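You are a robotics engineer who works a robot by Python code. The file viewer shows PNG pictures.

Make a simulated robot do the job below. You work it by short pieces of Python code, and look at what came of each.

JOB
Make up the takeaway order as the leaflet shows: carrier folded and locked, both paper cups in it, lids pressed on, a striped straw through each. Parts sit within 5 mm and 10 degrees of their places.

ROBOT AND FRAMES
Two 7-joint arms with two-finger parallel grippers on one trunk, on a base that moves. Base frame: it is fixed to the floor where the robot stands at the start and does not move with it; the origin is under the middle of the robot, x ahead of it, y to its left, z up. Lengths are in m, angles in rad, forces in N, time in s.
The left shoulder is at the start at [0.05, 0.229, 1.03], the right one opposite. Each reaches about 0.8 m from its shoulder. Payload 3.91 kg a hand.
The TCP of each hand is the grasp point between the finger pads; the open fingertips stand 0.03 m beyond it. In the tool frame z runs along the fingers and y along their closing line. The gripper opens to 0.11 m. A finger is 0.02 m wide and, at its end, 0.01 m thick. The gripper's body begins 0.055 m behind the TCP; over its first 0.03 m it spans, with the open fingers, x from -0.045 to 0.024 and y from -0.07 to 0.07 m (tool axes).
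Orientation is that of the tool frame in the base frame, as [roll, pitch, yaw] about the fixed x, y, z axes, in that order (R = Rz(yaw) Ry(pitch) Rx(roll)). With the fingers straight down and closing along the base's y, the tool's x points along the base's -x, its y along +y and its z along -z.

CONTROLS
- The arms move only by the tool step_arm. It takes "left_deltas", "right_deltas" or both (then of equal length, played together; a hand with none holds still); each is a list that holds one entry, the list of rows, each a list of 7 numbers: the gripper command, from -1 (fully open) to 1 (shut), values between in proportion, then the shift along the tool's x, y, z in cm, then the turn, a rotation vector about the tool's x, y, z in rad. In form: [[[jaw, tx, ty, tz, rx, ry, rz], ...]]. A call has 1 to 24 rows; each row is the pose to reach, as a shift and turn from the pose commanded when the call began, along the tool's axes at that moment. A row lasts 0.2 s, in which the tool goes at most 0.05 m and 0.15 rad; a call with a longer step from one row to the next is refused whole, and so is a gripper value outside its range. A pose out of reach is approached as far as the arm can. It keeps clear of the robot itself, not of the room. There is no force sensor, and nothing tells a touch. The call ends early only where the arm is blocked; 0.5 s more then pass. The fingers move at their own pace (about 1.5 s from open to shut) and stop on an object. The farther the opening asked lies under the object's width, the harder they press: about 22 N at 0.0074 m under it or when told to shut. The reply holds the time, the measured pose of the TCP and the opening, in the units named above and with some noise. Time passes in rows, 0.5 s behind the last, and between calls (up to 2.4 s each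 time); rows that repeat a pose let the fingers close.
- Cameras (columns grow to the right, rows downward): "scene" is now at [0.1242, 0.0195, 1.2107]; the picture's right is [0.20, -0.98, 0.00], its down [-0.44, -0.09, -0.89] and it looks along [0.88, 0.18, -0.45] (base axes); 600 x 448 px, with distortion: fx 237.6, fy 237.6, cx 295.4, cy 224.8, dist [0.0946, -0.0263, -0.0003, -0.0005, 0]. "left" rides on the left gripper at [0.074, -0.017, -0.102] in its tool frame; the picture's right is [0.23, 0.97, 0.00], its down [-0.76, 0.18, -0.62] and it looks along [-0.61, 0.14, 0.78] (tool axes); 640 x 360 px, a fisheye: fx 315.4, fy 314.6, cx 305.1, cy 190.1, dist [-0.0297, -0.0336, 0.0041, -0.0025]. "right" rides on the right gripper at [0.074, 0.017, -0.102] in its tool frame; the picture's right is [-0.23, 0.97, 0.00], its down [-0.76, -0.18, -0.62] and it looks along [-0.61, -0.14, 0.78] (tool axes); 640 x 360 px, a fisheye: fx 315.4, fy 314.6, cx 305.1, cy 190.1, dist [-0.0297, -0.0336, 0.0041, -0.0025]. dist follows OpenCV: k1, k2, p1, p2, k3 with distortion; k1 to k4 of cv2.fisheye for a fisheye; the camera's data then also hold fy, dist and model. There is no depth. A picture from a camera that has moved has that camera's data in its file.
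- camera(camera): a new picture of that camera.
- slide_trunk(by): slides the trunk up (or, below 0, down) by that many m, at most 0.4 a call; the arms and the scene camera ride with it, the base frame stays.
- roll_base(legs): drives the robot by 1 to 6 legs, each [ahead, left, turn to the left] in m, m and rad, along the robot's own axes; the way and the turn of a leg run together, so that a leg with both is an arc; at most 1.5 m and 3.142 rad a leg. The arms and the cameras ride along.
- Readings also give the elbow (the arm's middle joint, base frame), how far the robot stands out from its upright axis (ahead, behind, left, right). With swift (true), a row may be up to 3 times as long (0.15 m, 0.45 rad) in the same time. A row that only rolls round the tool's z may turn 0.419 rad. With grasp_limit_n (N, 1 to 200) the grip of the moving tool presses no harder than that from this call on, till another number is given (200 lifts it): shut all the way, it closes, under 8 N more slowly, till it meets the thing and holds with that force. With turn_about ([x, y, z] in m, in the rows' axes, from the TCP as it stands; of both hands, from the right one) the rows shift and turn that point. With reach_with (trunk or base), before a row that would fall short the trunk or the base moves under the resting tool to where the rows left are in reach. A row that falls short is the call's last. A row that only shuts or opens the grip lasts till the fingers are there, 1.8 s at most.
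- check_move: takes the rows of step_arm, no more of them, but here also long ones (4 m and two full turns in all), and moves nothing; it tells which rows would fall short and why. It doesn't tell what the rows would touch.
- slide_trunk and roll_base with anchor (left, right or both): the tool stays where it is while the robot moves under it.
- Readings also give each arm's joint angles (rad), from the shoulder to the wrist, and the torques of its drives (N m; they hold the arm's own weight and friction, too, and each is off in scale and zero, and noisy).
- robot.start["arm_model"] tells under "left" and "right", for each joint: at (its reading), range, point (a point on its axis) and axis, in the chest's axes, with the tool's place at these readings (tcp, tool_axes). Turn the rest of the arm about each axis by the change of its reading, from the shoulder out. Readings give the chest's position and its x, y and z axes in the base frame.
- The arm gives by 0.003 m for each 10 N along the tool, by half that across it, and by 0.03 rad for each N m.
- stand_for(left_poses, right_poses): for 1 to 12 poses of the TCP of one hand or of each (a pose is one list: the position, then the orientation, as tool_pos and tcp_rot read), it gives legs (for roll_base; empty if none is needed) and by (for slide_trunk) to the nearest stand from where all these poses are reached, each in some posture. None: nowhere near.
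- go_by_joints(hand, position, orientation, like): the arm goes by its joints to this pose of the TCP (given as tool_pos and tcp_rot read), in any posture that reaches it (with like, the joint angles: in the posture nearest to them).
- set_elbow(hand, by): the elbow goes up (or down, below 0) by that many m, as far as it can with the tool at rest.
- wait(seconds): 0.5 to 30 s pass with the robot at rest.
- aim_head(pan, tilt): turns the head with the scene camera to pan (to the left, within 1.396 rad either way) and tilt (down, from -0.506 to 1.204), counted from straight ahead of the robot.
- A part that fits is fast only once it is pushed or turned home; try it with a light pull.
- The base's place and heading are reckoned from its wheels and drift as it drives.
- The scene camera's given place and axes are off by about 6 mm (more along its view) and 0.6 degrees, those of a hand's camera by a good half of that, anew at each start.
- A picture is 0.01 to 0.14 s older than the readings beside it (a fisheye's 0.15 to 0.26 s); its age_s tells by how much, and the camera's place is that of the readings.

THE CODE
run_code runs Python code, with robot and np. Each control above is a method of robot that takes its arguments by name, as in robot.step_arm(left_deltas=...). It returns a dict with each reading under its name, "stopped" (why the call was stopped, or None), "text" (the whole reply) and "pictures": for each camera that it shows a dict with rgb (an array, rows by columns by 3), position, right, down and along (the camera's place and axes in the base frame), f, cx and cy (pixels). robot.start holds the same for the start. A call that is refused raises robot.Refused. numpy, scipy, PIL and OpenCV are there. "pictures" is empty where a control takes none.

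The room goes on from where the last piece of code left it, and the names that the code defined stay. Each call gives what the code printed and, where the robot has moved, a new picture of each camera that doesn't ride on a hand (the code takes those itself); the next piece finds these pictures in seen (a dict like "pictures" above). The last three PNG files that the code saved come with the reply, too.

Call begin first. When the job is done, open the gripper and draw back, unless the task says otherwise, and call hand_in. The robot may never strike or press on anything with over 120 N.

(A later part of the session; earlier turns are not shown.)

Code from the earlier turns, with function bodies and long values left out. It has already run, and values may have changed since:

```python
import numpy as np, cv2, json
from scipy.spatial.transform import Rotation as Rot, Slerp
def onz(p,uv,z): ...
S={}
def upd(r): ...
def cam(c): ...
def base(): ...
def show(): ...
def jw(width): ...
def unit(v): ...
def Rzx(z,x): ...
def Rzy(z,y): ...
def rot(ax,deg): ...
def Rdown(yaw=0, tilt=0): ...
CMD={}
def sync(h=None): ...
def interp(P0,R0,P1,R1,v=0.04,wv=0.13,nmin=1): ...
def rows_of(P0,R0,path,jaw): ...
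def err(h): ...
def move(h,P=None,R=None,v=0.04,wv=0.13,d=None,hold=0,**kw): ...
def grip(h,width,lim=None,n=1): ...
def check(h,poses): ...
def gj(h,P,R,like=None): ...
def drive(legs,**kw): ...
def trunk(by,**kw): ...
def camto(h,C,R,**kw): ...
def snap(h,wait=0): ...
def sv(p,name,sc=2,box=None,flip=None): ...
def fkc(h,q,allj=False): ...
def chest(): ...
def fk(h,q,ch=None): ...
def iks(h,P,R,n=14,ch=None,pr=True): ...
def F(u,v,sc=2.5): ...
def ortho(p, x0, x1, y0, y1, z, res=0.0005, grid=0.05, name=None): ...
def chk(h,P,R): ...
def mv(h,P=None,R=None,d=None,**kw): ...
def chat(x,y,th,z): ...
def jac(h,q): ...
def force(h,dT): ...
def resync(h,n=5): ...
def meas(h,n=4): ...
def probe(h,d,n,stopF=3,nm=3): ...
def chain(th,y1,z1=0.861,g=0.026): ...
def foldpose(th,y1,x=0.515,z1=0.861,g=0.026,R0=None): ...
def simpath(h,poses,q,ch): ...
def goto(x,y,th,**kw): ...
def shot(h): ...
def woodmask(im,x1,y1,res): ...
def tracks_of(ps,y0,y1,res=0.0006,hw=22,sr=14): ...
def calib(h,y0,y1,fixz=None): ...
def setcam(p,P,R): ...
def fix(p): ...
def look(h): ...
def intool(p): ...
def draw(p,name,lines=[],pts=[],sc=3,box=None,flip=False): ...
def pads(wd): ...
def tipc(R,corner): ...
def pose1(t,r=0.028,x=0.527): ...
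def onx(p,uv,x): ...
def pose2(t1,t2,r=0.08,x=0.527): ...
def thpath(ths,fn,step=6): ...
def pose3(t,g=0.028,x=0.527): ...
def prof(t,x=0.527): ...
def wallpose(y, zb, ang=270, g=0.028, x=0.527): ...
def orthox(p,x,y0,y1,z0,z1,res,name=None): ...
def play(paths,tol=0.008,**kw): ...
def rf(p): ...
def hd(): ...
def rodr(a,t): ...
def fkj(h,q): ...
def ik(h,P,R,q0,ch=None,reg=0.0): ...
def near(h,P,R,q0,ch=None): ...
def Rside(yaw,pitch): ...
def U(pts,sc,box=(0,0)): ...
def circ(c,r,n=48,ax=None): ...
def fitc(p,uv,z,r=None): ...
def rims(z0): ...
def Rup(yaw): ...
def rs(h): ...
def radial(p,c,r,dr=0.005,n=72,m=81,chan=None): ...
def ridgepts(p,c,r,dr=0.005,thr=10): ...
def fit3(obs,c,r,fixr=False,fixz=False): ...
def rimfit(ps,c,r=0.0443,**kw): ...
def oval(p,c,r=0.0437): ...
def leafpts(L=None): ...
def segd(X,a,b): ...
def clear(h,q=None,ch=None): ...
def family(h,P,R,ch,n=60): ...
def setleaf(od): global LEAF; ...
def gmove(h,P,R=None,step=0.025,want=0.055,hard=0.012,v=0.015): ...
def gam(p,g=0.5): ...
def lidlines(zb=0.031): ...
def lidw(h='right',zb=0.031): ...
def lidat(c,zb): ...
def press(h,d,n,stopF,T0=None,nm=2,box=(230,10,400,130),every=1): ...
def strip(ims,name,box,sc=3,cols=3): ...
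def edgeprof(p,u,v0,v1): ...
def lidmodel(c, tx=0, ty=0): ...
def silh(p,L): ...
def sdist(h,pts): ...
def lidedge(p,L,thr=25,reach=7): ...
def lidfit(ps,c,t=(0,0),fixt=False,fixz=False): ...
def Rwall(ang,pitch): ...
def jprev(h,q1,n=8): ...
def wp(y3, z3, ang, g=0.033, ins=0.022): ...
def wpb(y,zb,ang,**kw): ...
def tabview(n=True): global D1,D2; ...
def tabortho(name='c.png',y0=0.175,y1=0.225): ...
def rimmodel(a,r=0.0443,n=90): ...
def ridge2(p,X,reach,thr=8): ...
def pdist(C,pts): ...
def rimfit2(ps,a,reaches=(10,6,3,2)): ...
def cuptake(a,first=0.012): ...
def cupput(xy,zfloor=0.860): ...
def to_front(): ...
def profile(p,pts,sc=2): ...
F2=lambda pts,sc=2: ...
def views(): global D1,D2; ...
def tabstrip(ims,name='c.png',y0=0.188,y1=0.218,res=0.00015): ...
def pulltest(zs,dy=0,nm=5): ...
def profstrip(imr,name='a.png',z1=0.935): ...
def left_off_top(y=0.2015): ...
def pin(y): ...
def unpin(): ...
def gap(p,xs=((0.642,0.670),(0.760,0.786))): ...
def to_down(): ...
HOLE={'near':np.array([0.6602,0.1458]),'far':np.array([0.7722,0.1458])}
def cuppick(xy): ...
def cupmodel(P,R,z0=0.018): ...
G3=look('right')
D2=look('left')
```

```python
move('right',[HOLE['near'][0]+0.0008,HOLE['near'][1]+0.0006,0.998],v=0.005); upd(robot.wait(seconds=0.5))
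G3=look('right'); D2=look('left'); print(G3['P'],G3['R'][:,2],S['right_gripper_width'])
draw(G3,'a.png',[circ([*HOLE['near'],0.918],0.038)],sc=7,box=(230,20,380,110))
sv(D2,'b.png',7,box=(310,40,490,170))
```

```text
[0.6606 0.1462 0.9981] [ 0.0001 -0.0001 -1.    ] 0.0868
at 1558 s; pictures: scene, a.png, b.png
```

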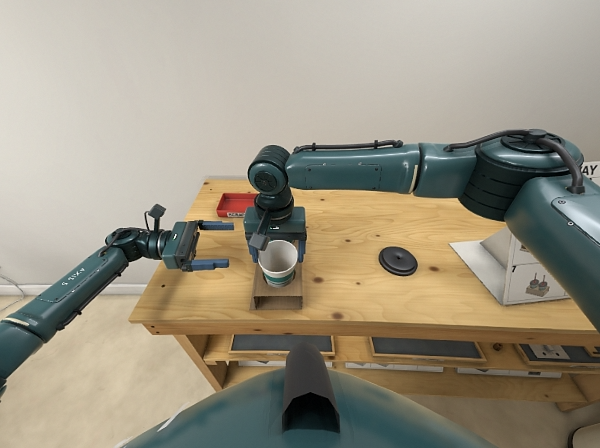

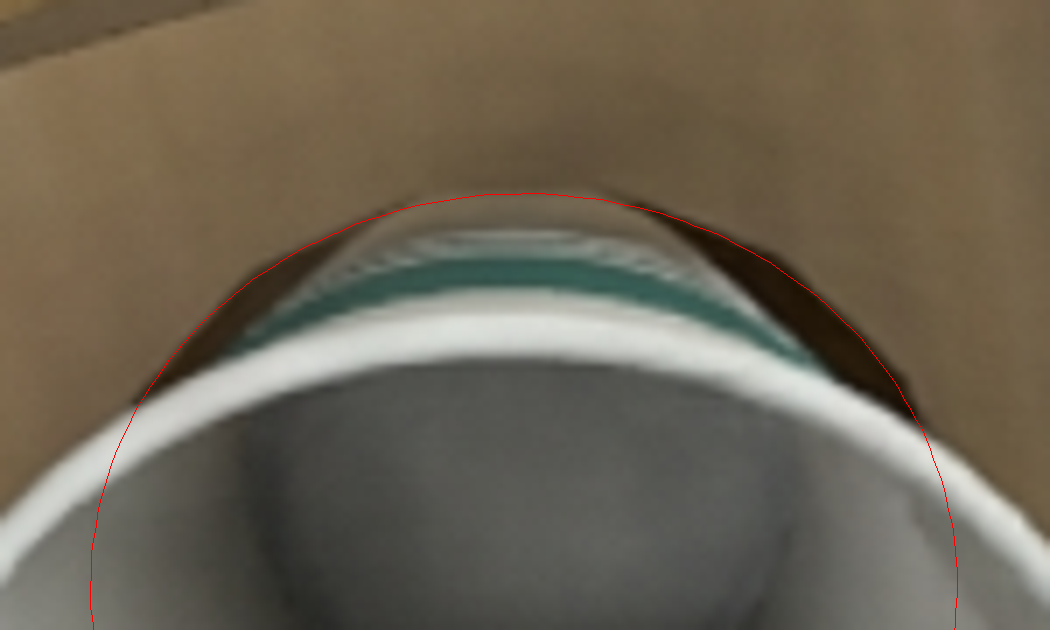

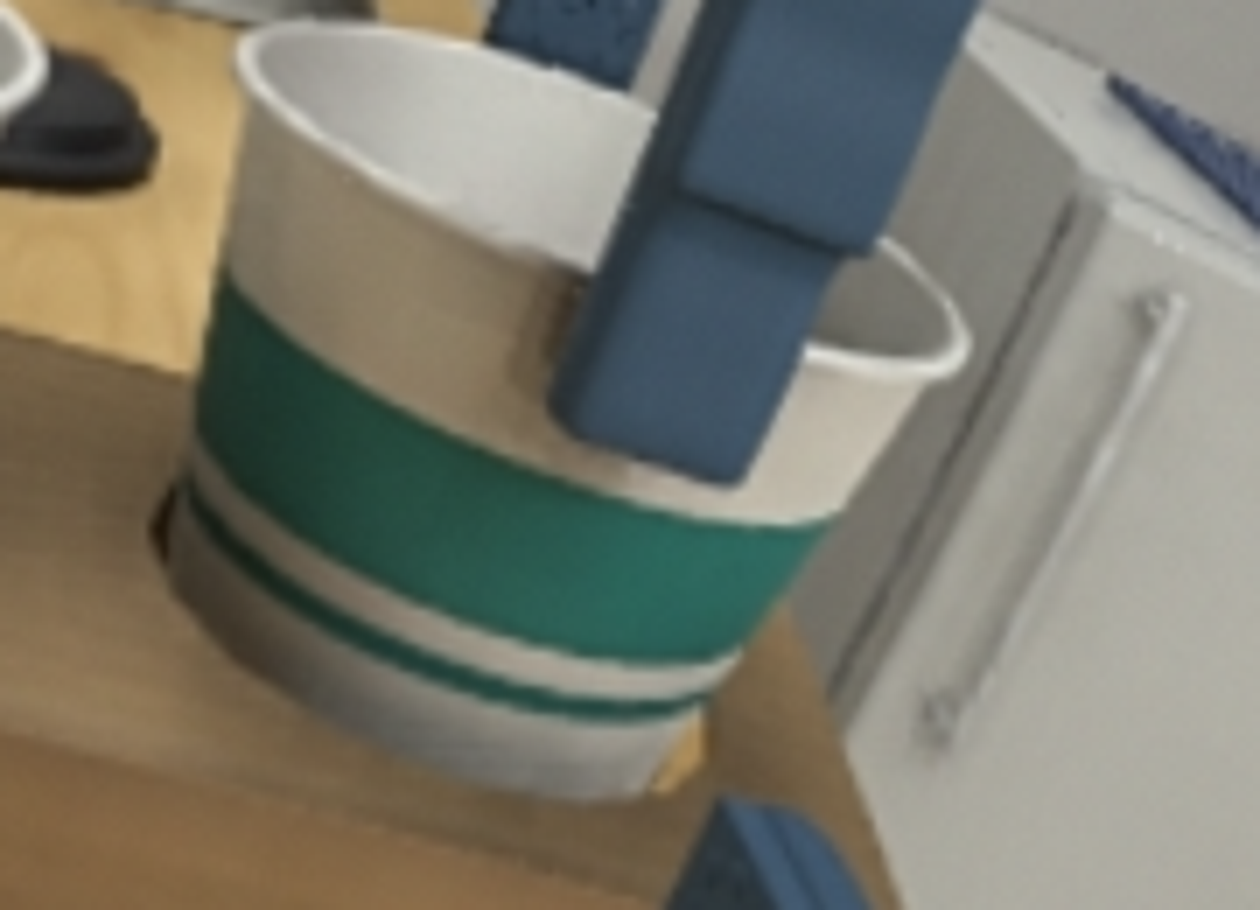

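```python
move('right',d=[-0.0005,0.0009,-0.0055],v=0.002)
probe('right',[0,0,-0.0008],6,stopF=1.0,nm=3)
grip('right',0.11,n=2)
move('right',d=[0,0,0.04],v=0.008)
mv('right',[0.64,0.146,1.10],v=0.02); upd(robot.wait(seconds=1))
G3=look('right'); D2=look('left'); an=rimfit2([G3,D2],[*HOLE['near'],0.972,0,0],(4,2)); af=rimfit2([G3,D2],[*HOLE['far'],0.972,0,0],(4,2))
oval(G3,an[:3]); sv(D2,'c.png',4,box=(170,10,490,250)); draw(G3,'a.png',[rimmodel(an),rimmodel(af)],sc=4,box=(200,0,440,260))
```

```text
0 cmd [0.6605 0.1473 0.9917] meas [0.6595 0.1479 0.9917] fk [0.6602 0.1479 0.992 ] F [-0.2 -0.5  0.6]
1 cmd [0.6605 0.1473 0.9909] meas [0.6598 0.1466 0.9912] fk [0.6597 0.1477 0.9909] F [ 0.1 -0.3  0.1]
2 cmd [0.6605 0.1473 0.9901] meas [0.6583 0.1468 0.9902] fk [0.6598 0.148  0.9905] F [ 0.2 -0.3  0.2]
3 cmd [0.6605 0.1473 0.9893] meas [0.6584 0.1467 0.9898] fk [0.6596 0.1475 0.9892] F [ 0.3 -0.9  2.3]
right width 0.1096
rim [0.6605 0.1454 0.9706] tilt [0.8286 0.077 ] res 0.23 [90, 87]
rim [0.7728 0.1455 0.9705] tilt [ 0.0545 -0.2554] res 0.35 [90, 81]
centre [0.6605 0.1456 0.9706] r 43.96 diam diff 2.48 mm long axis -1 72
at 1573 s; pictures: scene, c.png, a.png
```

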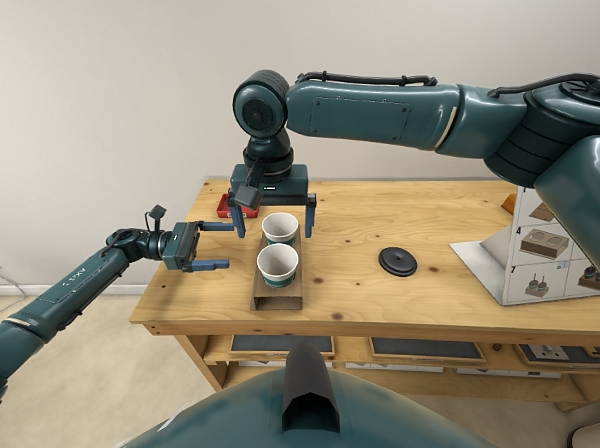

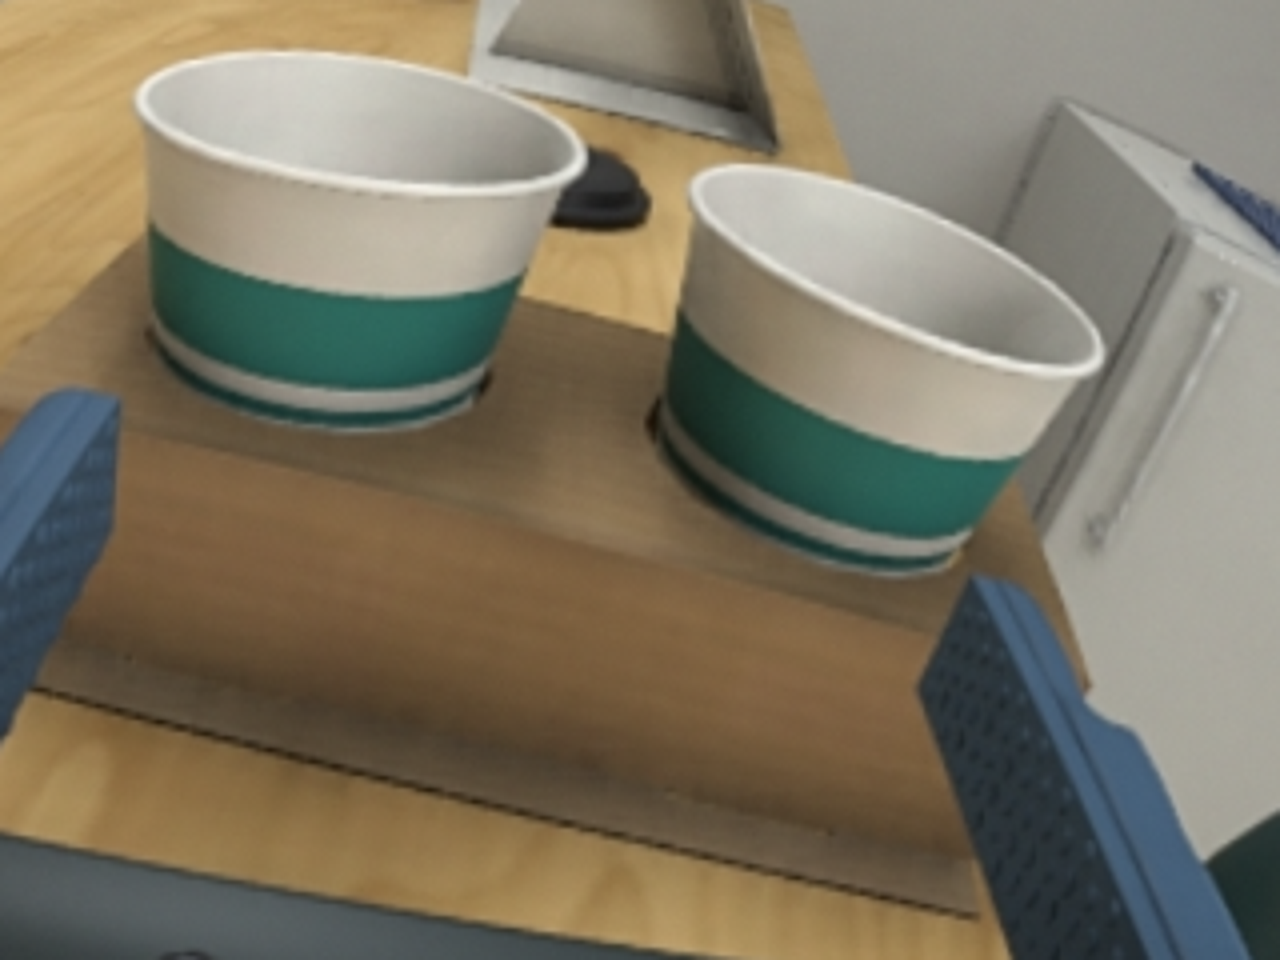

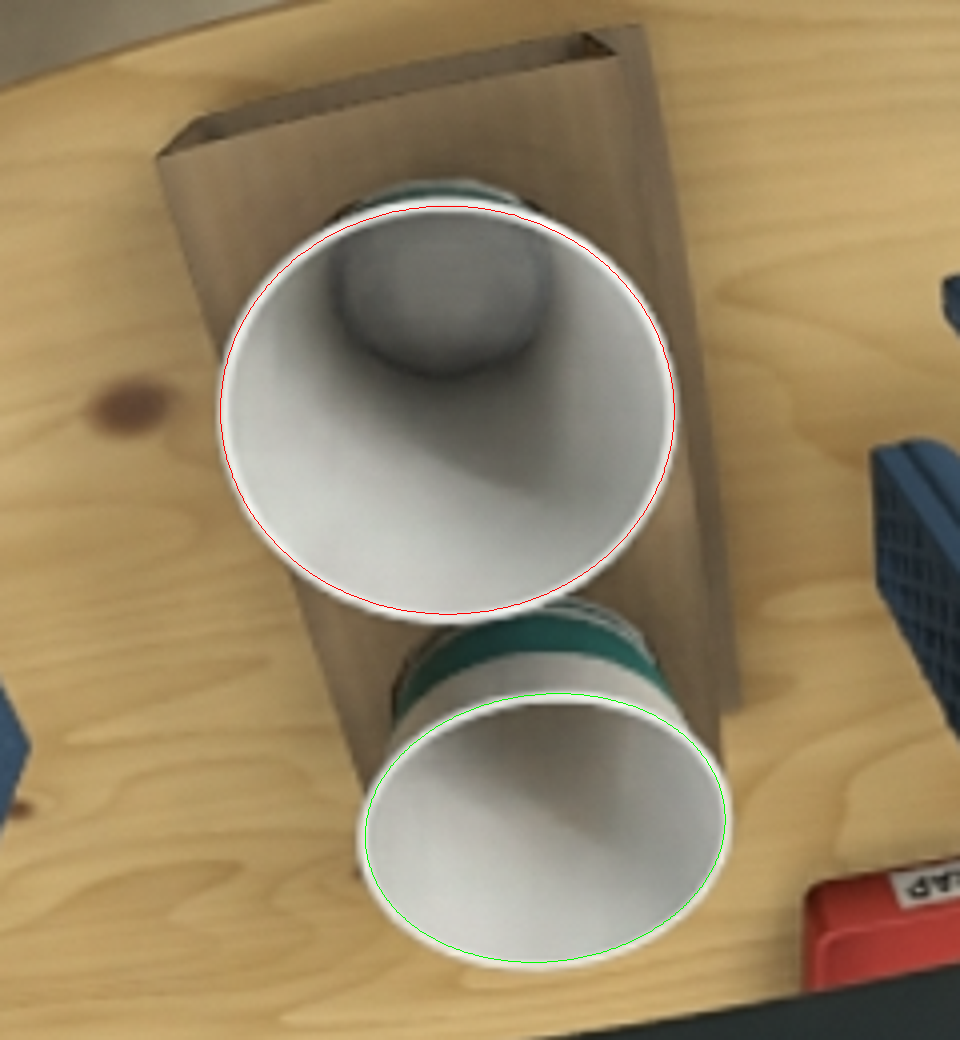

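```python
def leave():
    assert mv('left',[0.70,0.34,1.02],Rside(-70,10),v=0.025)
    assert mv('left',[0.66,0.42,1.10],Rside(-20,10),v=0.03)
    assert mv('right',[0.80,0.04,1.14],Rdown(-10,8),v=0.03)
    trunk(S['trunk travel left (down, up)'][1]-0.002)
    goto(*base()[:2],1.03,anchor='right')
    rs('right'); assert mv('right',[0.88,0.08,1.21],Rdown(-15,8),v=0.025)
    show()
leave()
ch=chat(0.288,-0.465,1.03,1.282)
for P in ([1.02,-0.73,1.20],[1.02,-0.73,1.0],[1.02,-0.73,0.892]):
    family('right',P,Rdown(-15),ch,n=30); print()
```

```text
base [0.2142 0.1049 1.025 ]
left [0.1799 0.6486 1.1568] z [ 0.7698  0.6144 -0.1729] y [ 0.6238 -0.7816 -0.0001] w 0.1081 elb [-0.2304  0.4026  1.2512] q [-1.12  1.39  0.8   2.33 -0.29 -0.28 -1.52]
right [0.8806 0.0816 1.2091] z [ 0.1323 -0.0416 -0.9903] y [ 0.2621  0.965  -0.0055] w 0.1096 elb [ 0.6992 -0.1398  1.2813] q [ 1.81  1.66 -1.41  1.68  1.45 -1.93  1.25]
base [0.2142 0.1049 1.025 ] chest [0.2163 0.1066 1.2796] t 1590.4 out [0.494, 0.295, 0.603, 0.619]
[-0.58  2.32 -1.48  1.   -2.62 -1.32 -0.34] margin 0.24 clear 0.139 [ 0.77 -0.57  1.45]
[ 0.72  2.02 -0.98  1.   -1.19  1.58 -2.76] margin 0.24 clear 0.139 [ 0.72 -0.75  1.38]
[ 2.18  0.82  1.45  1.   -2.09 -1.52 -0.54] margin 0.49 clear 0.139 [ 0.8  -0.53  1.4 ]
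[-0.64  2.33 -1.51  1.    0.61  1.35  2.76] margin 0.24 clear 0.139 [ 0.78 -0.56  1.44]
[ 1.27  1.88 -1.04  1.    1.51 -1.83  0.42] margin 0.18 clear 0.139 [ 0.73 -0.76  1.31]
[ 0.17  2.18 -1.11  1.    2.59 -1.33  0.17] margin 0.27 clear 0.139 [ 0.73 -0.69  1.44]
[2.55 0.82 1.65 1.   0.55 1.33 2.78] margin 0.22 clear 0.139 [ 0.77 -0.57  1.44]
[1.9  0.86 1.3  1.   1.4  1.7  2.53] margin 0.31 clear 0.139 [ 0.81 -0.52  1.35]
[ 1.37  1.87 -1.07  1.   -1.69  1.86 -2.72] margin 0.15 clear 0.132 [ 0.73 -0.76  1.31]

[-0.87  2.04 -1.04  1.02 -2.67 -0.93 -0.33] margin 0.19 clear 0.126 [ 0.81 -0.6   1.36]
[-0.8   2.03 -1.04  1.02  0.39  0.91  2.85] margin 0.15 clear 0.126 [ 0.8  -0.61  1.36]
[ 0.23  1.85 -1.28  1.02  2.51 -0.96  0.21] margin 0.36 clear 0.108 [ 0.77 -0.7   1.35]
[ 1.69  0.94  1.97  1.02 -1.9  -1.2  -0.59] margin 0.60 clear 0.099 [ 0.82 -0.53  1.29]
[ 0.78  1.82 -1.55  1.02 -0.96  1.07 -2.81] margin 0.19 clear 0.093 [ 0.75 -0.73  1.32]
[1.59 0.92 1.93 1.02 1.36 1.26 2.53] margin 0.47 clear 0.086 [ 0.82 -0.52  1.28]
[ 1.16  1.83 -1.74  1.02  1.99 -1.16  0.38] margin 0.74 clear 0.080 [ 0.74 -0.75  1.3 ]
[ 1.29  1.84 -1.8   1.02 -1.23  1.19 -2.74] margin 0.26 clear 0.076 [ 0.74 -0.75  1.3 ]
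[-0.89  1.17  1.04  1.02 -1.84  1.53 -2.73] margin 0.26 clear 0.019 [ 0.72 -0.76  1.21]
[1.14 0.84 1.73 1.02 1.9  1.56 2.55] margin 0.44 clear 0.010 [ 0.81 -0.52  1.2 ]

[ 1.18  1.55 -2.32  0.78  2.57 -0.87  0.13] margin 0.24 clear 0.036 [ 0.78 -0.69  1.26]
[ 0.24  1.56 -1.35  0.78  2.52 -0.88  0.15] margin 0.35 clear 0.034 [ 0.78 -0.69  1.26]
[-0.64  1.53 -0.38  0.77  2.42 -0.9   0.18] margin 0.44 clear 0.030 [ 0.78 -0.7   1.26]
[-0.85  1.46  0.01  0.78 -0.95  0.96 -2.9 ] margin 0.11 clear 0.020 [ 0.77 -0.71  1.24]
[ 1.18  0.98  2.32  0.78 -1.72 -1.13 -0.51] margin 0.25 clear 0.018 [ 0.81 -0.55  1.21]
[ 0.95  0.88  2.08  0.78 -1.31 -1.3  -0.5 ] margin 0.49 clear -0.024 [ 0.8  -0.54  1.17]
[-0.6   1.2   0.44  0.78 -1.66  1.22 -2.81] margin 0.19 clear -0.026 [ 0.74 -0.73  1.19]
[0.9  0.86 2.02 0.78 1.93 1.34 2.65] margin 0.35 clear -0.034 [ 0.79 -0.55  1.16]
[-0.45  1.09  0.61  0.78  1.19 -1.35  0.3 ] margin 0.66 clear -0.047 [ 0.73 -0.72  1.16]
[0.5  0.79 1.61 0.78 2.61 1.56 2.84] margin 0.16 clear -0.050 [ 0.76 -0.58  1.1 ]
at 1590 s; pictures: scene
```

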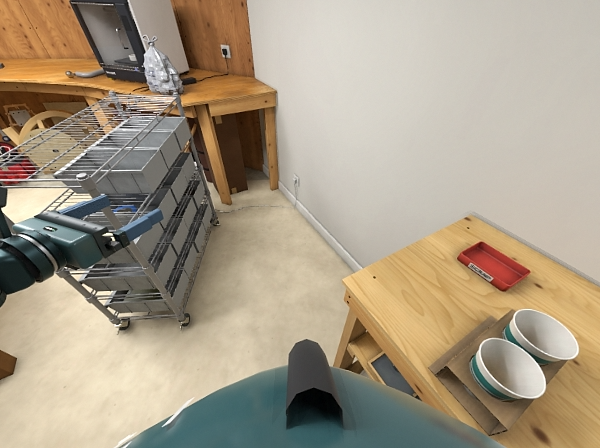

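```python
goto(0.285,-0.45,1.03)
upd(robot.aim_head(pan=-1.1,tilt=0.75))
show(); print(clear('right'))
K1=rs('right'); sv(K1,'a.png',2,flip=True)
ortho(K1,0.85,1.12,-0.82,-0.42,0.868,0.0004,grid=0.025,name='b.png');
```

```text
base [ 0.2883 -0.4427  1.02  ]
left [0.2491 0.0981 1.1574] z [ 0.7693  0.615  -0.1729] y [ 0.6244 -0.7811  0.0001] w 0.1081 elb [-0.1618 -0.1488  1.2486] q [-1.13  1.39  0.8   2.33 -0.29 -0.28 -1.52]
right [ 0.9502 -0.467   1.2104] z [ 0.1345 -0.0409 -0.9901] y [ 0.26    0.9656 -0.0045] w 0.1096 elb [ 0.7706 -0.6893  1.2831] q [ 1.81  1.66 -1.41  1.68  1.45 -1.93  1.25]
base [ 0.2884 -0.4429  1.02  ] chest [ 0.288  -0.4435  1.2792] t 1596.1 out [0.494, 0.295, 0.603, 0.618]
0.09147716841720252
at 1597 s; pictures: scene, a.png, b.png
```

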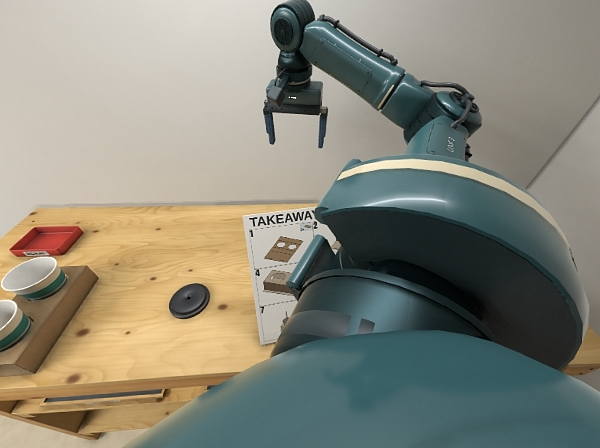

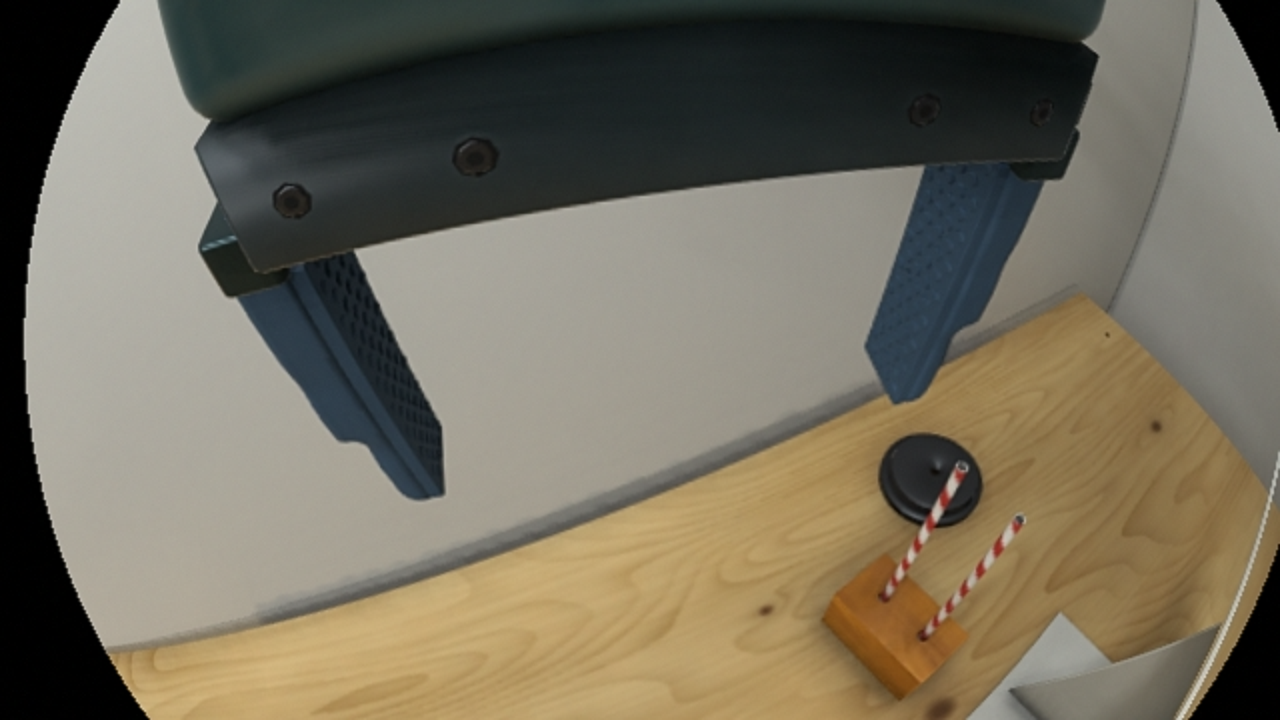

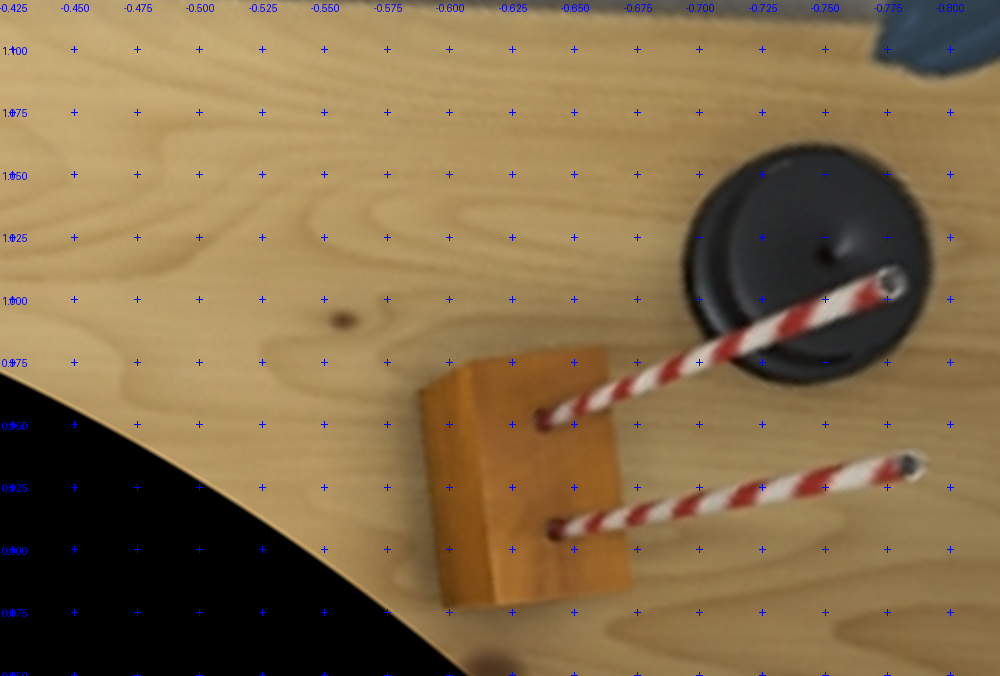

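```python
show()
```

```text
left [0.2491 0.0981 1.1574] z [ 0.7693  0.615  -0.1729] y [ 0.6244 -0.7811  0.0001] w 0.1081 elb [-0.1618 -0.1488  1.2486] q [-1.13  1.39  0.8   2.33 -0.29 -0.28 -1.52]
right [ 0.9502 -0.467   1.2104] z [ 0.1345 -0.0409 -0.9901] y [ 0.26    0.9656 -0.0045] w 0.1096 elb [ 0.7706 -0.6893  1.2831] q [ 1.81  1.66 -1.41  1.68  1.45 -1.93  1.25]
base [ 0.2884 -0.4429  1.02  ] chest [ 0.288  -0.4435  1.2792] t 1596.6 out [0.494, 0.295, 0.603, 0.618]
at 1597 s; pictures: none, as the robot has not moved
```

```python
setleaf((-0.007,-0.019))
rs('right')
ok=gmove('right',[0.99,-0.62,1.21],Rdown(-15,8),step=0.05,v=0.025)
K2a=look('right')
ok=ok and gmove('right',[1.005,-0.742,1.19],Rdown(-15,4),step=0.05,v=0.025)
K2=look('right'); sv(gam(K2),'a.png',2,flip=True); sv(gam(K2a),'b.png',2,flip=True)
show()
```

```text
[ 0.96  -0.505  1.21 ] clear 0.089 elbow [ 0.756 -0.708  1.279] chest 1.279 [ 1.8   1.74 -1.38  1.66  1.43 -1.94  1.14]
[ 0.97  -0.544  1.21 ] clear 0.091 elbow [ 0.745 -0.726  1.271] chest 1.279 [ 1.8   1.8  -1.36  1.61  1.4  -1.94  1.03]
[ 0.98  -0.582  1.21 ] clear 0.101 elbow [ 0.73  -0.733  1.276] chest 1.282 [ 1.74  1.86 -1.31  1.55  1.39 -1.91  0.92]
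[ 0.99 -0.62  1.21] clear 0.119 elbow [ 0.721 -0.751  1.288] chest 1.285 [ 1.6   1.91 -1.22  1.48  1.41 -1.85  0.8 ]
[ 0.995 -0.661  1.203] clear 0.131 elbow [ 0.706 -0.757  1.298] chest 1.284 [ 1.52  1.96 -1.2   1.38  1.45 -1.8   0.68]
[ 1.    -0.701  1.197] clear 0.129 elbow [ 0.706 -0.761  1.302] chest 1.284 [ 1.5   1.98 -1.2   1.25  1.45 -1.79  0.54]
[ 1.005 -0.742  1.19 ] clear 0.128 elbow [ 0.705 -0.76   1.301] chest 1.284 [ 1.48  1.98 -1.2   1.1   1.44 -1.78  0.39]
left [0.2495 0.0977 1.1583] z [ 0.769  0.616 -0.171] y [ 0.6252 -0.7804  0.0001] w 0.1081 elb [-0.1609 -0.15    1.2531] q [-1.11  1.39  0.78  2.33 -0.31 -0.28 -1.5 ]
right [ 1.0073 -0.7424  1.1906] z [ 0.0673 -0.0152 -0.9976] y [0.2573 0.9663 0.0026] w 0.1096 elb [ 0.7047 -0.7596  1.3011] q [ 1.48  1.98 -1.2   1.1   1.44 -1.78  0.4 ]
base [ 0.2884 -0.4429  1.02  ] chest [ 0.2879 -0.4423  1.2845] t 1605.6 out [0.494, 0.295, 0.603, 0.813]
at 1606 s; pictures: scene, a.png, b.png
```

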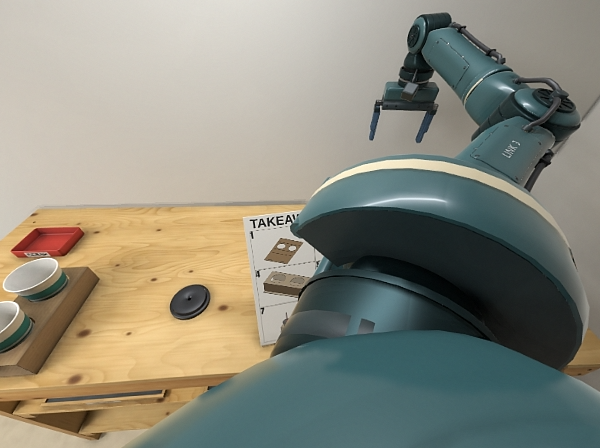

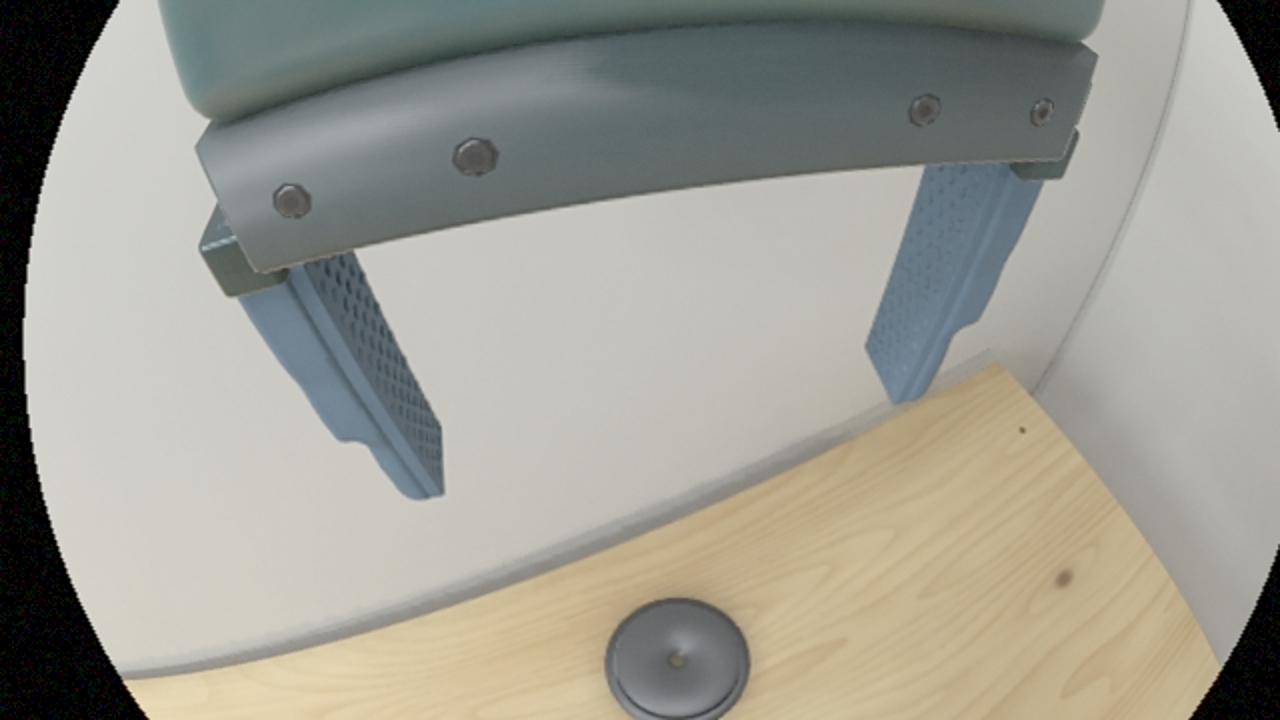

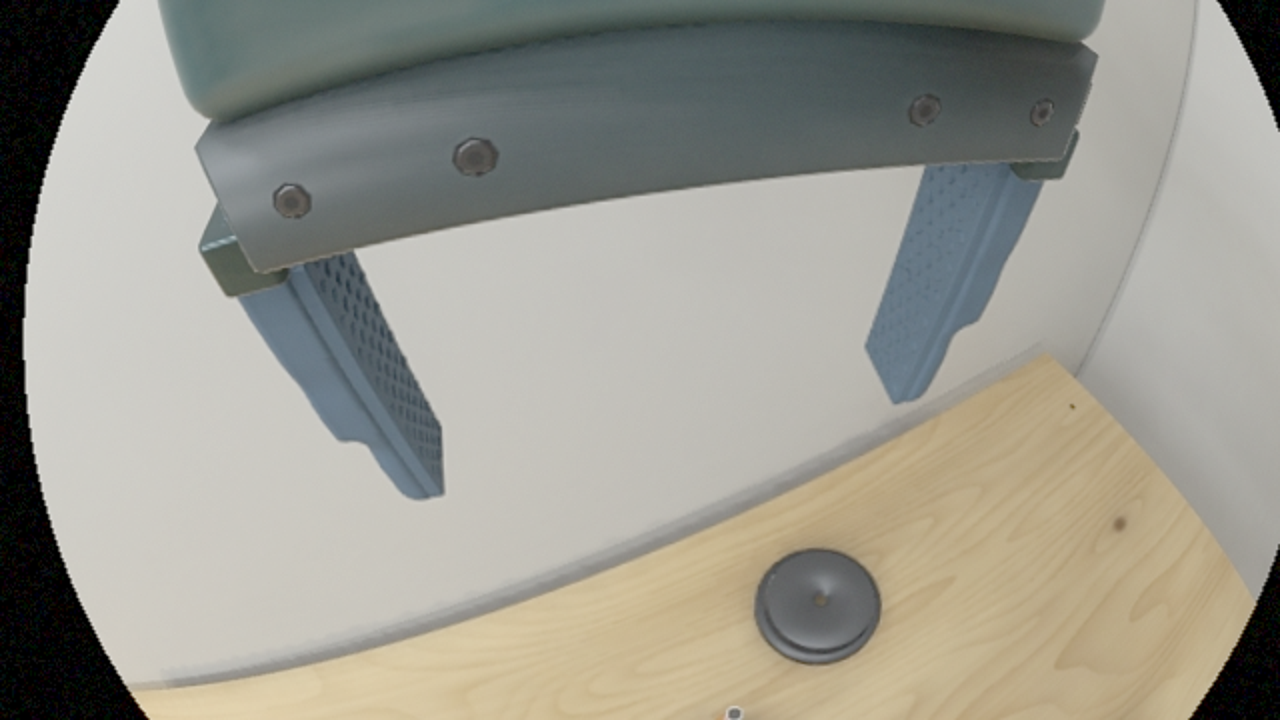

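```python
print(onz(K2,[(639-677/2,359-660/2)],0.8755), onz(K2a,[(639-820/2,359-600/2)],0.8755))
a=lidfit([K2,K2a],[1.013,-0.742,0.860],fixt=True,fixz=True)
ok=gmove('right',[a[0]-0.003,a[1],1.17],Rdown(-15,0))
ok=ok and gmove('right',[a[0]-0.003,a[1],1.02])
K3=look('right'); draw(gam(K3),'a.png',lidmodel(a[:3]),sc=2,flip=True)
show()
```

```text
[[ 1.0167 -0.7478  0.8755]] [[ 1.0161 -0.7461  0.8755]]
lid [ 1.0174 -0.7477  0.86  ] tilt [-0.0002 -0.0002] res 0.14 [38, 50]
[ 1.014 -0.748  1.17 ] clear 0.127 elbow [ 0.72  -0.747  1.299] chest 1.284 [ 1.47  1.91 -1.24  0.96  1.46 -1.78  0.32]
[ 1.014 -0.748  1.145] clear 0.123 elbow [ 0.714 -0.751  1.297] chest 1.284 [ 1.5   1.93 -1.36  0.98  1.51 -1.7   0.34]
[ 1.014 -0.748  1.12 ] clear 0.113 elbow [ 0.716 -0.752  1.29 ] chest 1.284 [ 1.52  1.94 -1.46  1.    1.55 -1.63  0.34]
[ 1.014 -0.748  1.095] clear 0.103 elbow [ 0.717 -0.751  1.287] chest 1.284 [ 1.54  1.94 -1.56  1.    1.59 -1.56  0.34]
[ 1.014 -0.748  1.07 ] clear 0.093 elbow [ 0.713 -0.75   1.284] chest 1.284 [ 1.56  1.93 -1.66  0.99  1.63 -1.48  0.34]
[ 1.014 -0.748  1.045] clear 0.081 elbow [ 0.718 -0.748  1.281] chest 1.284 [ 1.58  1.92 -1.77  0.98  1.68 -1.41  0.33]
[ 1.014 -0.748  1.02 ] clear 0.070 elbow [ 0.723 -0.743  1.277] chest 1.284 [ 1.61  1.9  -1.88  0.96  1.72 -1.34  0.32]
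left [0.2496 0.0976 1.1583] z [ 0.769  0.616 -0.171] y [ 0.6252 -0.7804  0.0001] w 0.1081 elb [-0.1609 -0.15    1.2531] q [-1.11  1.39  0.78  2.33 -0.31 -0.28 -1.5 ]
right [ 1.0154 -0.7493  1.0208] z [ 0.0016  0.0022 -1.    ] y [0.2584 0.966  0.0026] w 0.1096 elb [ 0.7233 -0.7432  1.2766] q [ 1.61  1.9  -1.88  0.96  1.72 -1.34  0.32]
base [ 0.2884 -0.4429  1.02  ] chest [ 0.2879 -0.4423  1.2845] t 1611.5 out [0.494, 0.295, 0.603, 0.828]
at 1611 s; pictures: scene, a.png
```

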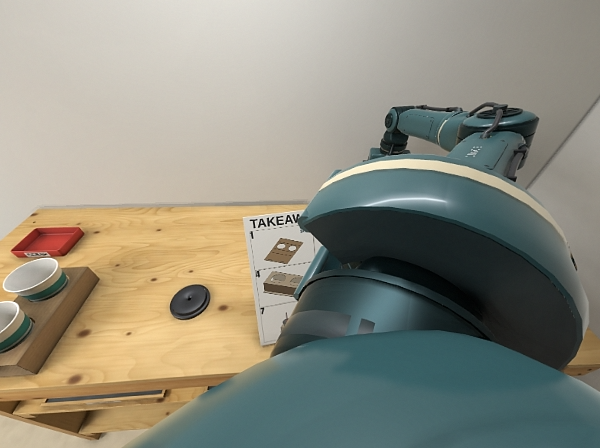

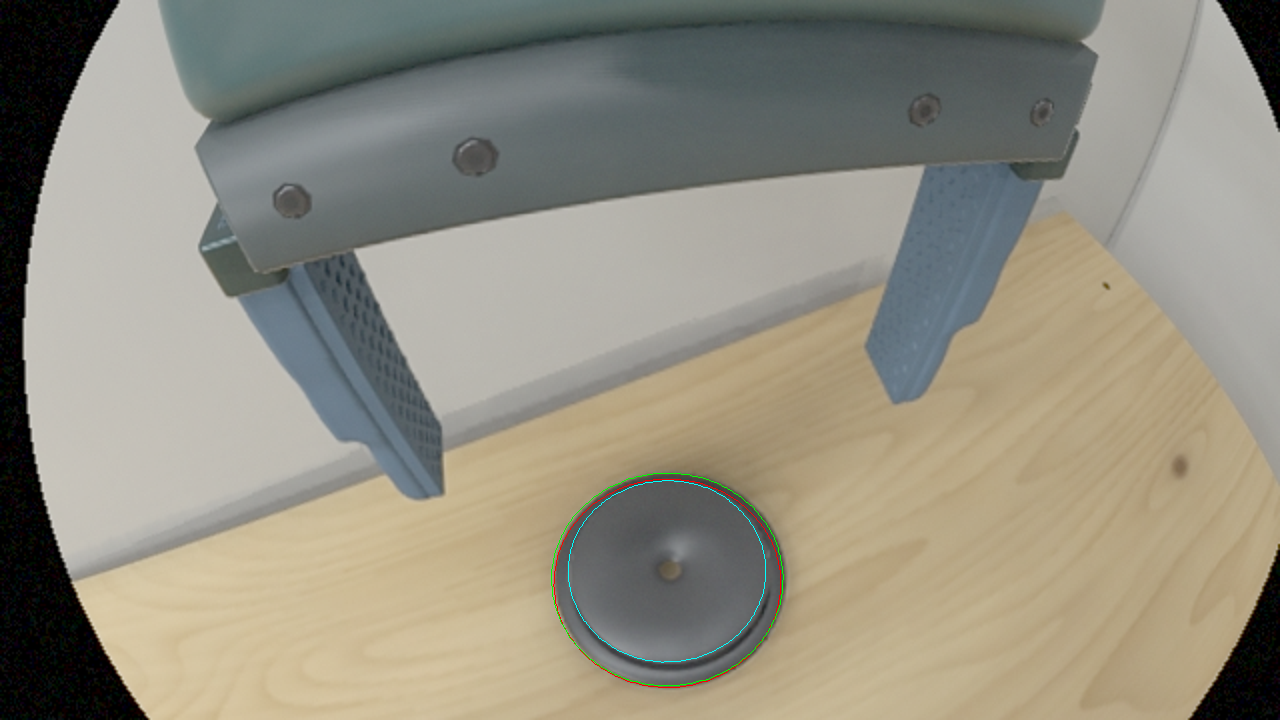

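```python
a=lidfit([K3],a[:3],fixt=True,fixz=True)
d=K3['P']-CMD['right'][0]; print(d)
ok=gmove('right',[a[0]-d[0],a[1]-d[1],0.925],want=0.04)
K4=look('right'); a=lidfit([K4],a[:3],fixt=True,fixz=True)
draw(gam(K4),'a.png',lidmodel(a[:3]),sc=2,flip=True)
print(K4['P'],K4['R'][:,2])
show()
```

```text
lid [ 1.0163 -0.7487  0.86  ] tilt [-0.0003 -0.0004] res 0.16 [97]
[ 0.0013 -0.0009  0.0008]
[ 1.015 -0.748  0.996] clear 0.059 elbow [ 0.726 -0.742  1.27 ] chest 1.284 [ 1.64  1.88 -2.    0.93  1.78 -1.27  0.3 ]
[ 1.015 -0.748  0.972] clear 0.047 elbow [ 0.734 -0.737  1.263] chest 1.285 [ 1.73  1.85 -2.16  0.88  1.83 -1.21  0.28]
  elbow 1.263 -> 1.282 pred 0.050
[ 1.015 -0.748  0.949] clear 0.050 elbow [ 0.752 -0.718  1.274] chest 1.285 [ 1.51  1.76 -2.24  0.83  2.13 -1.06  0.2 ]
[ 1.015 -0.748  0.925] clear 0.046 elbow [ 0.767 -0.698  1.273] chest 1.285 [ 1.45  1.67 -2.42  0.77  2.39 -0.97  0.11]
lid [ 1.0167 -0.7465  0.86  ] tilt [-0.0006 -0.0005] res 0.25 [139]
[ 1.0163 -0.7466  0.9258] [ 0.0024  0.003  -1.    ]
left [0.2495 0.0976 1.1583] z [ 0.7695  0.6151 -0.1719] y [ 0.6245 -0.7811  0.0003] w 0.1081 elb [-0.1595 -0.148   1.2559] q [-1.1   1.39  0.77  2.33 -0.32 -0.28 -1.49]
right [ 1.0161 -0.747   0.9257] z [ 0.0016  0.0022 -1.    ] y [0.2584 0.966  0.0026] w 0.1096 elb [ 0.7605 -0.7     1.2724] q [ 1.45  1.67 -2.42  0.77  2.38 -0.97  0.11]
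base [ 0.2884 -0.4429  1.02  ] chest [ 0.2878 -0.4423  1.2852] t 1616.1 out [0.494, 0.295, 0.603, 0.828]
at 1616 s; pictures: scene, a.png
```

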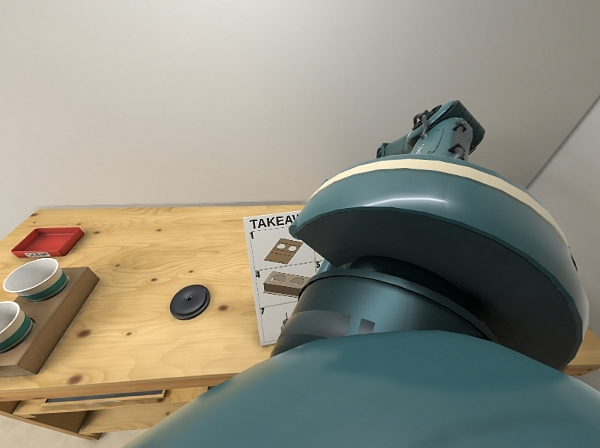

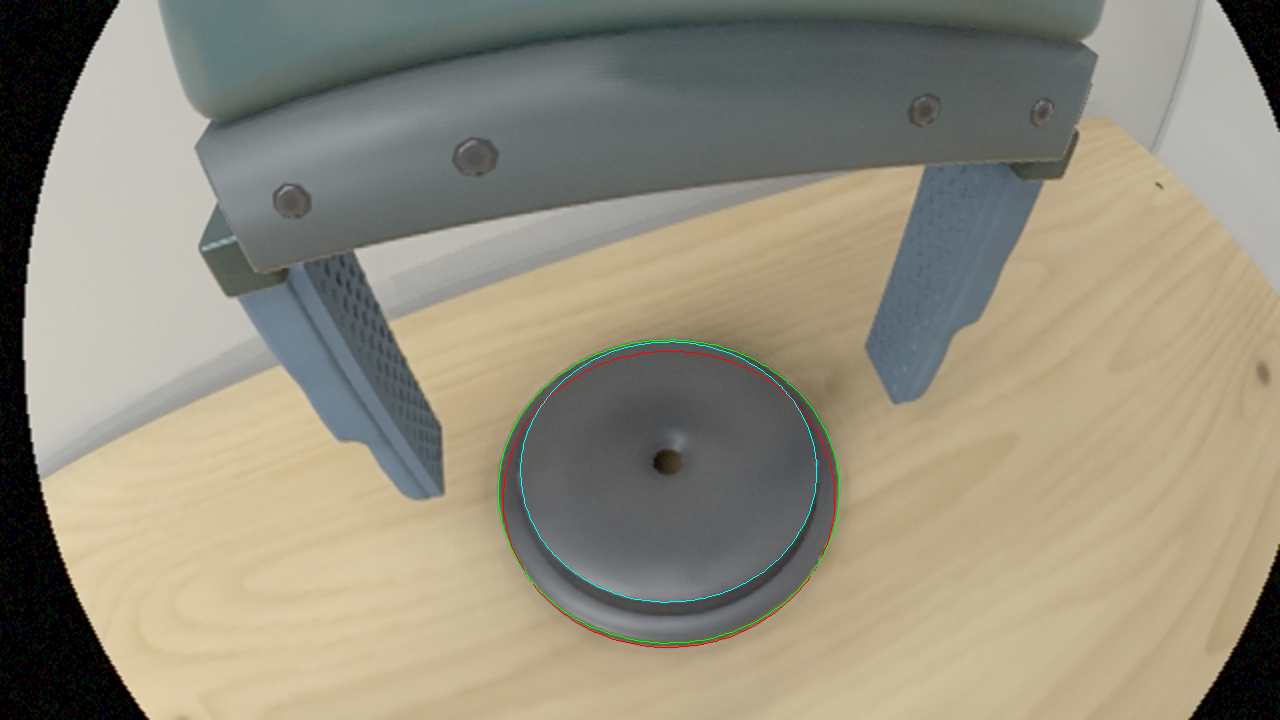

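```python
d=K4['P']-CMD['right'][0]; print(d)
Rl=Rot.from_matrix(CMD['right'][1]@K4['R'].T).as_matrix()@Rdown(-15)
ok=gmove('right',np.array([a[0],a[1],0.896])-d,Rl,step=0.015,want=0.03,v=0.008)
if ok: probe('right',[0,0,-0.001],9,stopF=1.8,nm=2)
K5=look('right'); draw(gam(K5),'a.png',lidmodel(a[:3]),sc=2,flip=True); print(clear('right'))
```

```text
[0.0014 0.0012 0.0008]
[ 1.015 -0.748  0.91 ] clear 0.044 elbow [ 0.774 -0.68   1.269] chest 1.285 [ 1.4   1.59 -2.57  0.72  2.64 -0.92  0.01]
[ 1.015 -0.748  0.895] clear 0.039 elbow [ 0.783 -0.662  1.255] chest 1.285 [ 1.16  1.51 -2.54  0.67  2.88 -0.89 -0.07]
0 cmd [ 1.0153 -0.7477  0.8942] meas [ 1.0173 -0.7459  0.8968] fk [ 1.0166 -0.7446  0.8959] F [-0.7  0.1  1.8]
1 cmd [ 1.0153 -0.7477  0.8932] meas [ 1.0159 -0.7462  0.8952] fk [ 1.0166 -0.7452  0.8951] F [-0.3 -0.  -0.1]
2 cmd [ 1.0153 -0.7477  0.8922] meas [ 1.0161 -0.7468  0.8945] fk [ 1.017  -0.7447  0.8943] F [-0.1 -0.3 -1.1]
3 cmd [ 1.0153 -0.7477  0.8912] meas [ 1.016  -0.7469  0.8945] fk [ 1.0166 -0.7454  0.8941] F [ 0.7 -0.2 -1.4]
4 cmd [ 1.0153 -0.7477  0.8902] meas [ 1.0154 -0.7465  0.894 ] fk [ 1.0164 -0.7454  0.8928] F [ 1.8  0.1 -4.2]
5 cmd [ 1.0153 -0.7477  0.8892] meas [ 1.0164 -0.7459  0.8921] fk [ 1.0158 -0.7452  0.8917] F [ 2.5 -0.2 -4.4]
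6 cmd [ 1.0153 -0.7477  0.8882] meas [ 1.0161 -0.7463  0.8911] fk [ 1.0161 -0.7453  0.891 ] F [ 3.1 -0.2 -7. ]
7 cmd [ 1.0153 -0.7477  0.8872] meas [ 1.0147 -0.7471  0.8898] fk [ 1.0153 -0.7454  0.8893] F [ 4.4 -1.4 -8.5]
8 cmd [ 1.0153 -0.7477  0.8862] meas [ 1.015  -0.7468  0.8897] fk [ 1.0157 -0.7451  0.8894] F [ 5.6 -0.6 -8.6]
0.03373953749490909
at 1633 s; pictures: scene, a.png
```

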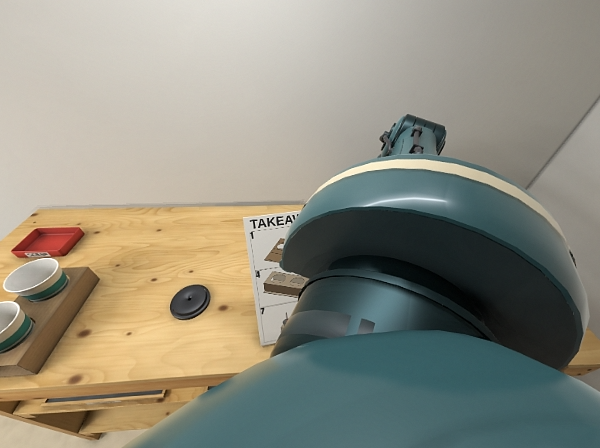

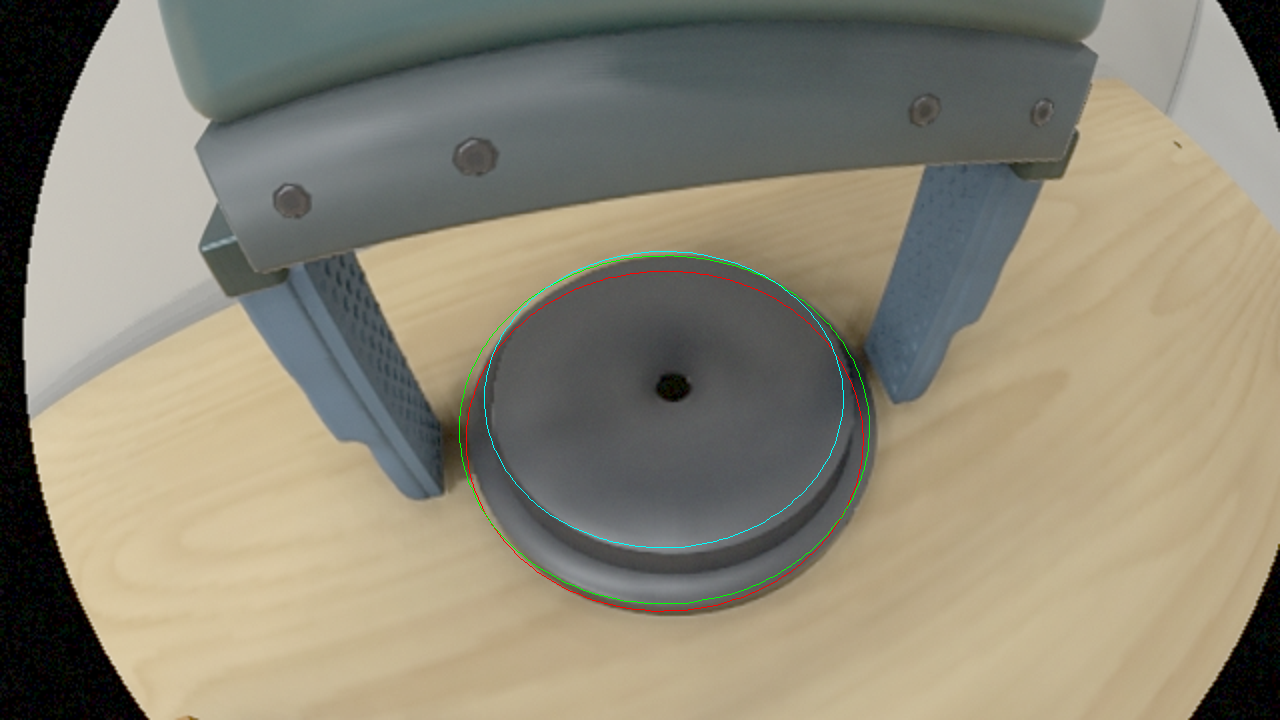

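```python
b=lidfit([K5],a[:3]+[0,-0.002,0],fixt=True,fixz=False)
b2=lidfit([K5],a[:3]+[0,-0.002,0],fixt=True,fixz=True)
print('in tool',K5['R'].T@(b[:3]-K5['P']),K5['R'].T@(b2[:3]-K5['P']))
print(K5['P'],K5['R'][:,2]); show()
draw(gam(K5),'a.png',lidmodel(b[:3]),sc=3,flip=True,box=(150,20,470,280))
```

```text
lid [ 1.0149 -0.7479  0.8594] tilt [-0.0005 -0.0009] res 0.16 [141]
lid [ 1.0147 -0.7479  0.86  ] tilt [0.0007 0.0026] res 0.32 [143]
in tool [-0.     -0.0011  0.0303] [ 0.0002 -0.0011  0.0297]
[ 1.015  -0.7469  0.8897] [ 0.004  -0.0011 -1.    ]
left [0.2493 0.0977 1.1582] z [ 0.7685  0.6169 -0.17  ] y [ 0.626  -0.7798  0.0001] w 0.1081 elb [-0.1595 -0.148   1.2559] q [-1.1   1.39  0.77  2.33 -0.32 -0.28 -1.49]
right [ 1.015  -0.7468  0.8897] z [ 0.0031 -0.0002 -1.    ] y [0.2575 0.9663 0.0006] w 0.1095 elb [ 0.7864 -0.6618  1.2518] q [ 0.88  1.5  -2.25  0.64  2.88 -0.9  -0.07]
base [ 0.2884 -0.4429  1.02  ] chest [ 0.2876 -0.4422  1.2852] t 1633.0 out [0.494, 0.295, 0.603, 0.827]
at 1633 s; pictures: a.png
```

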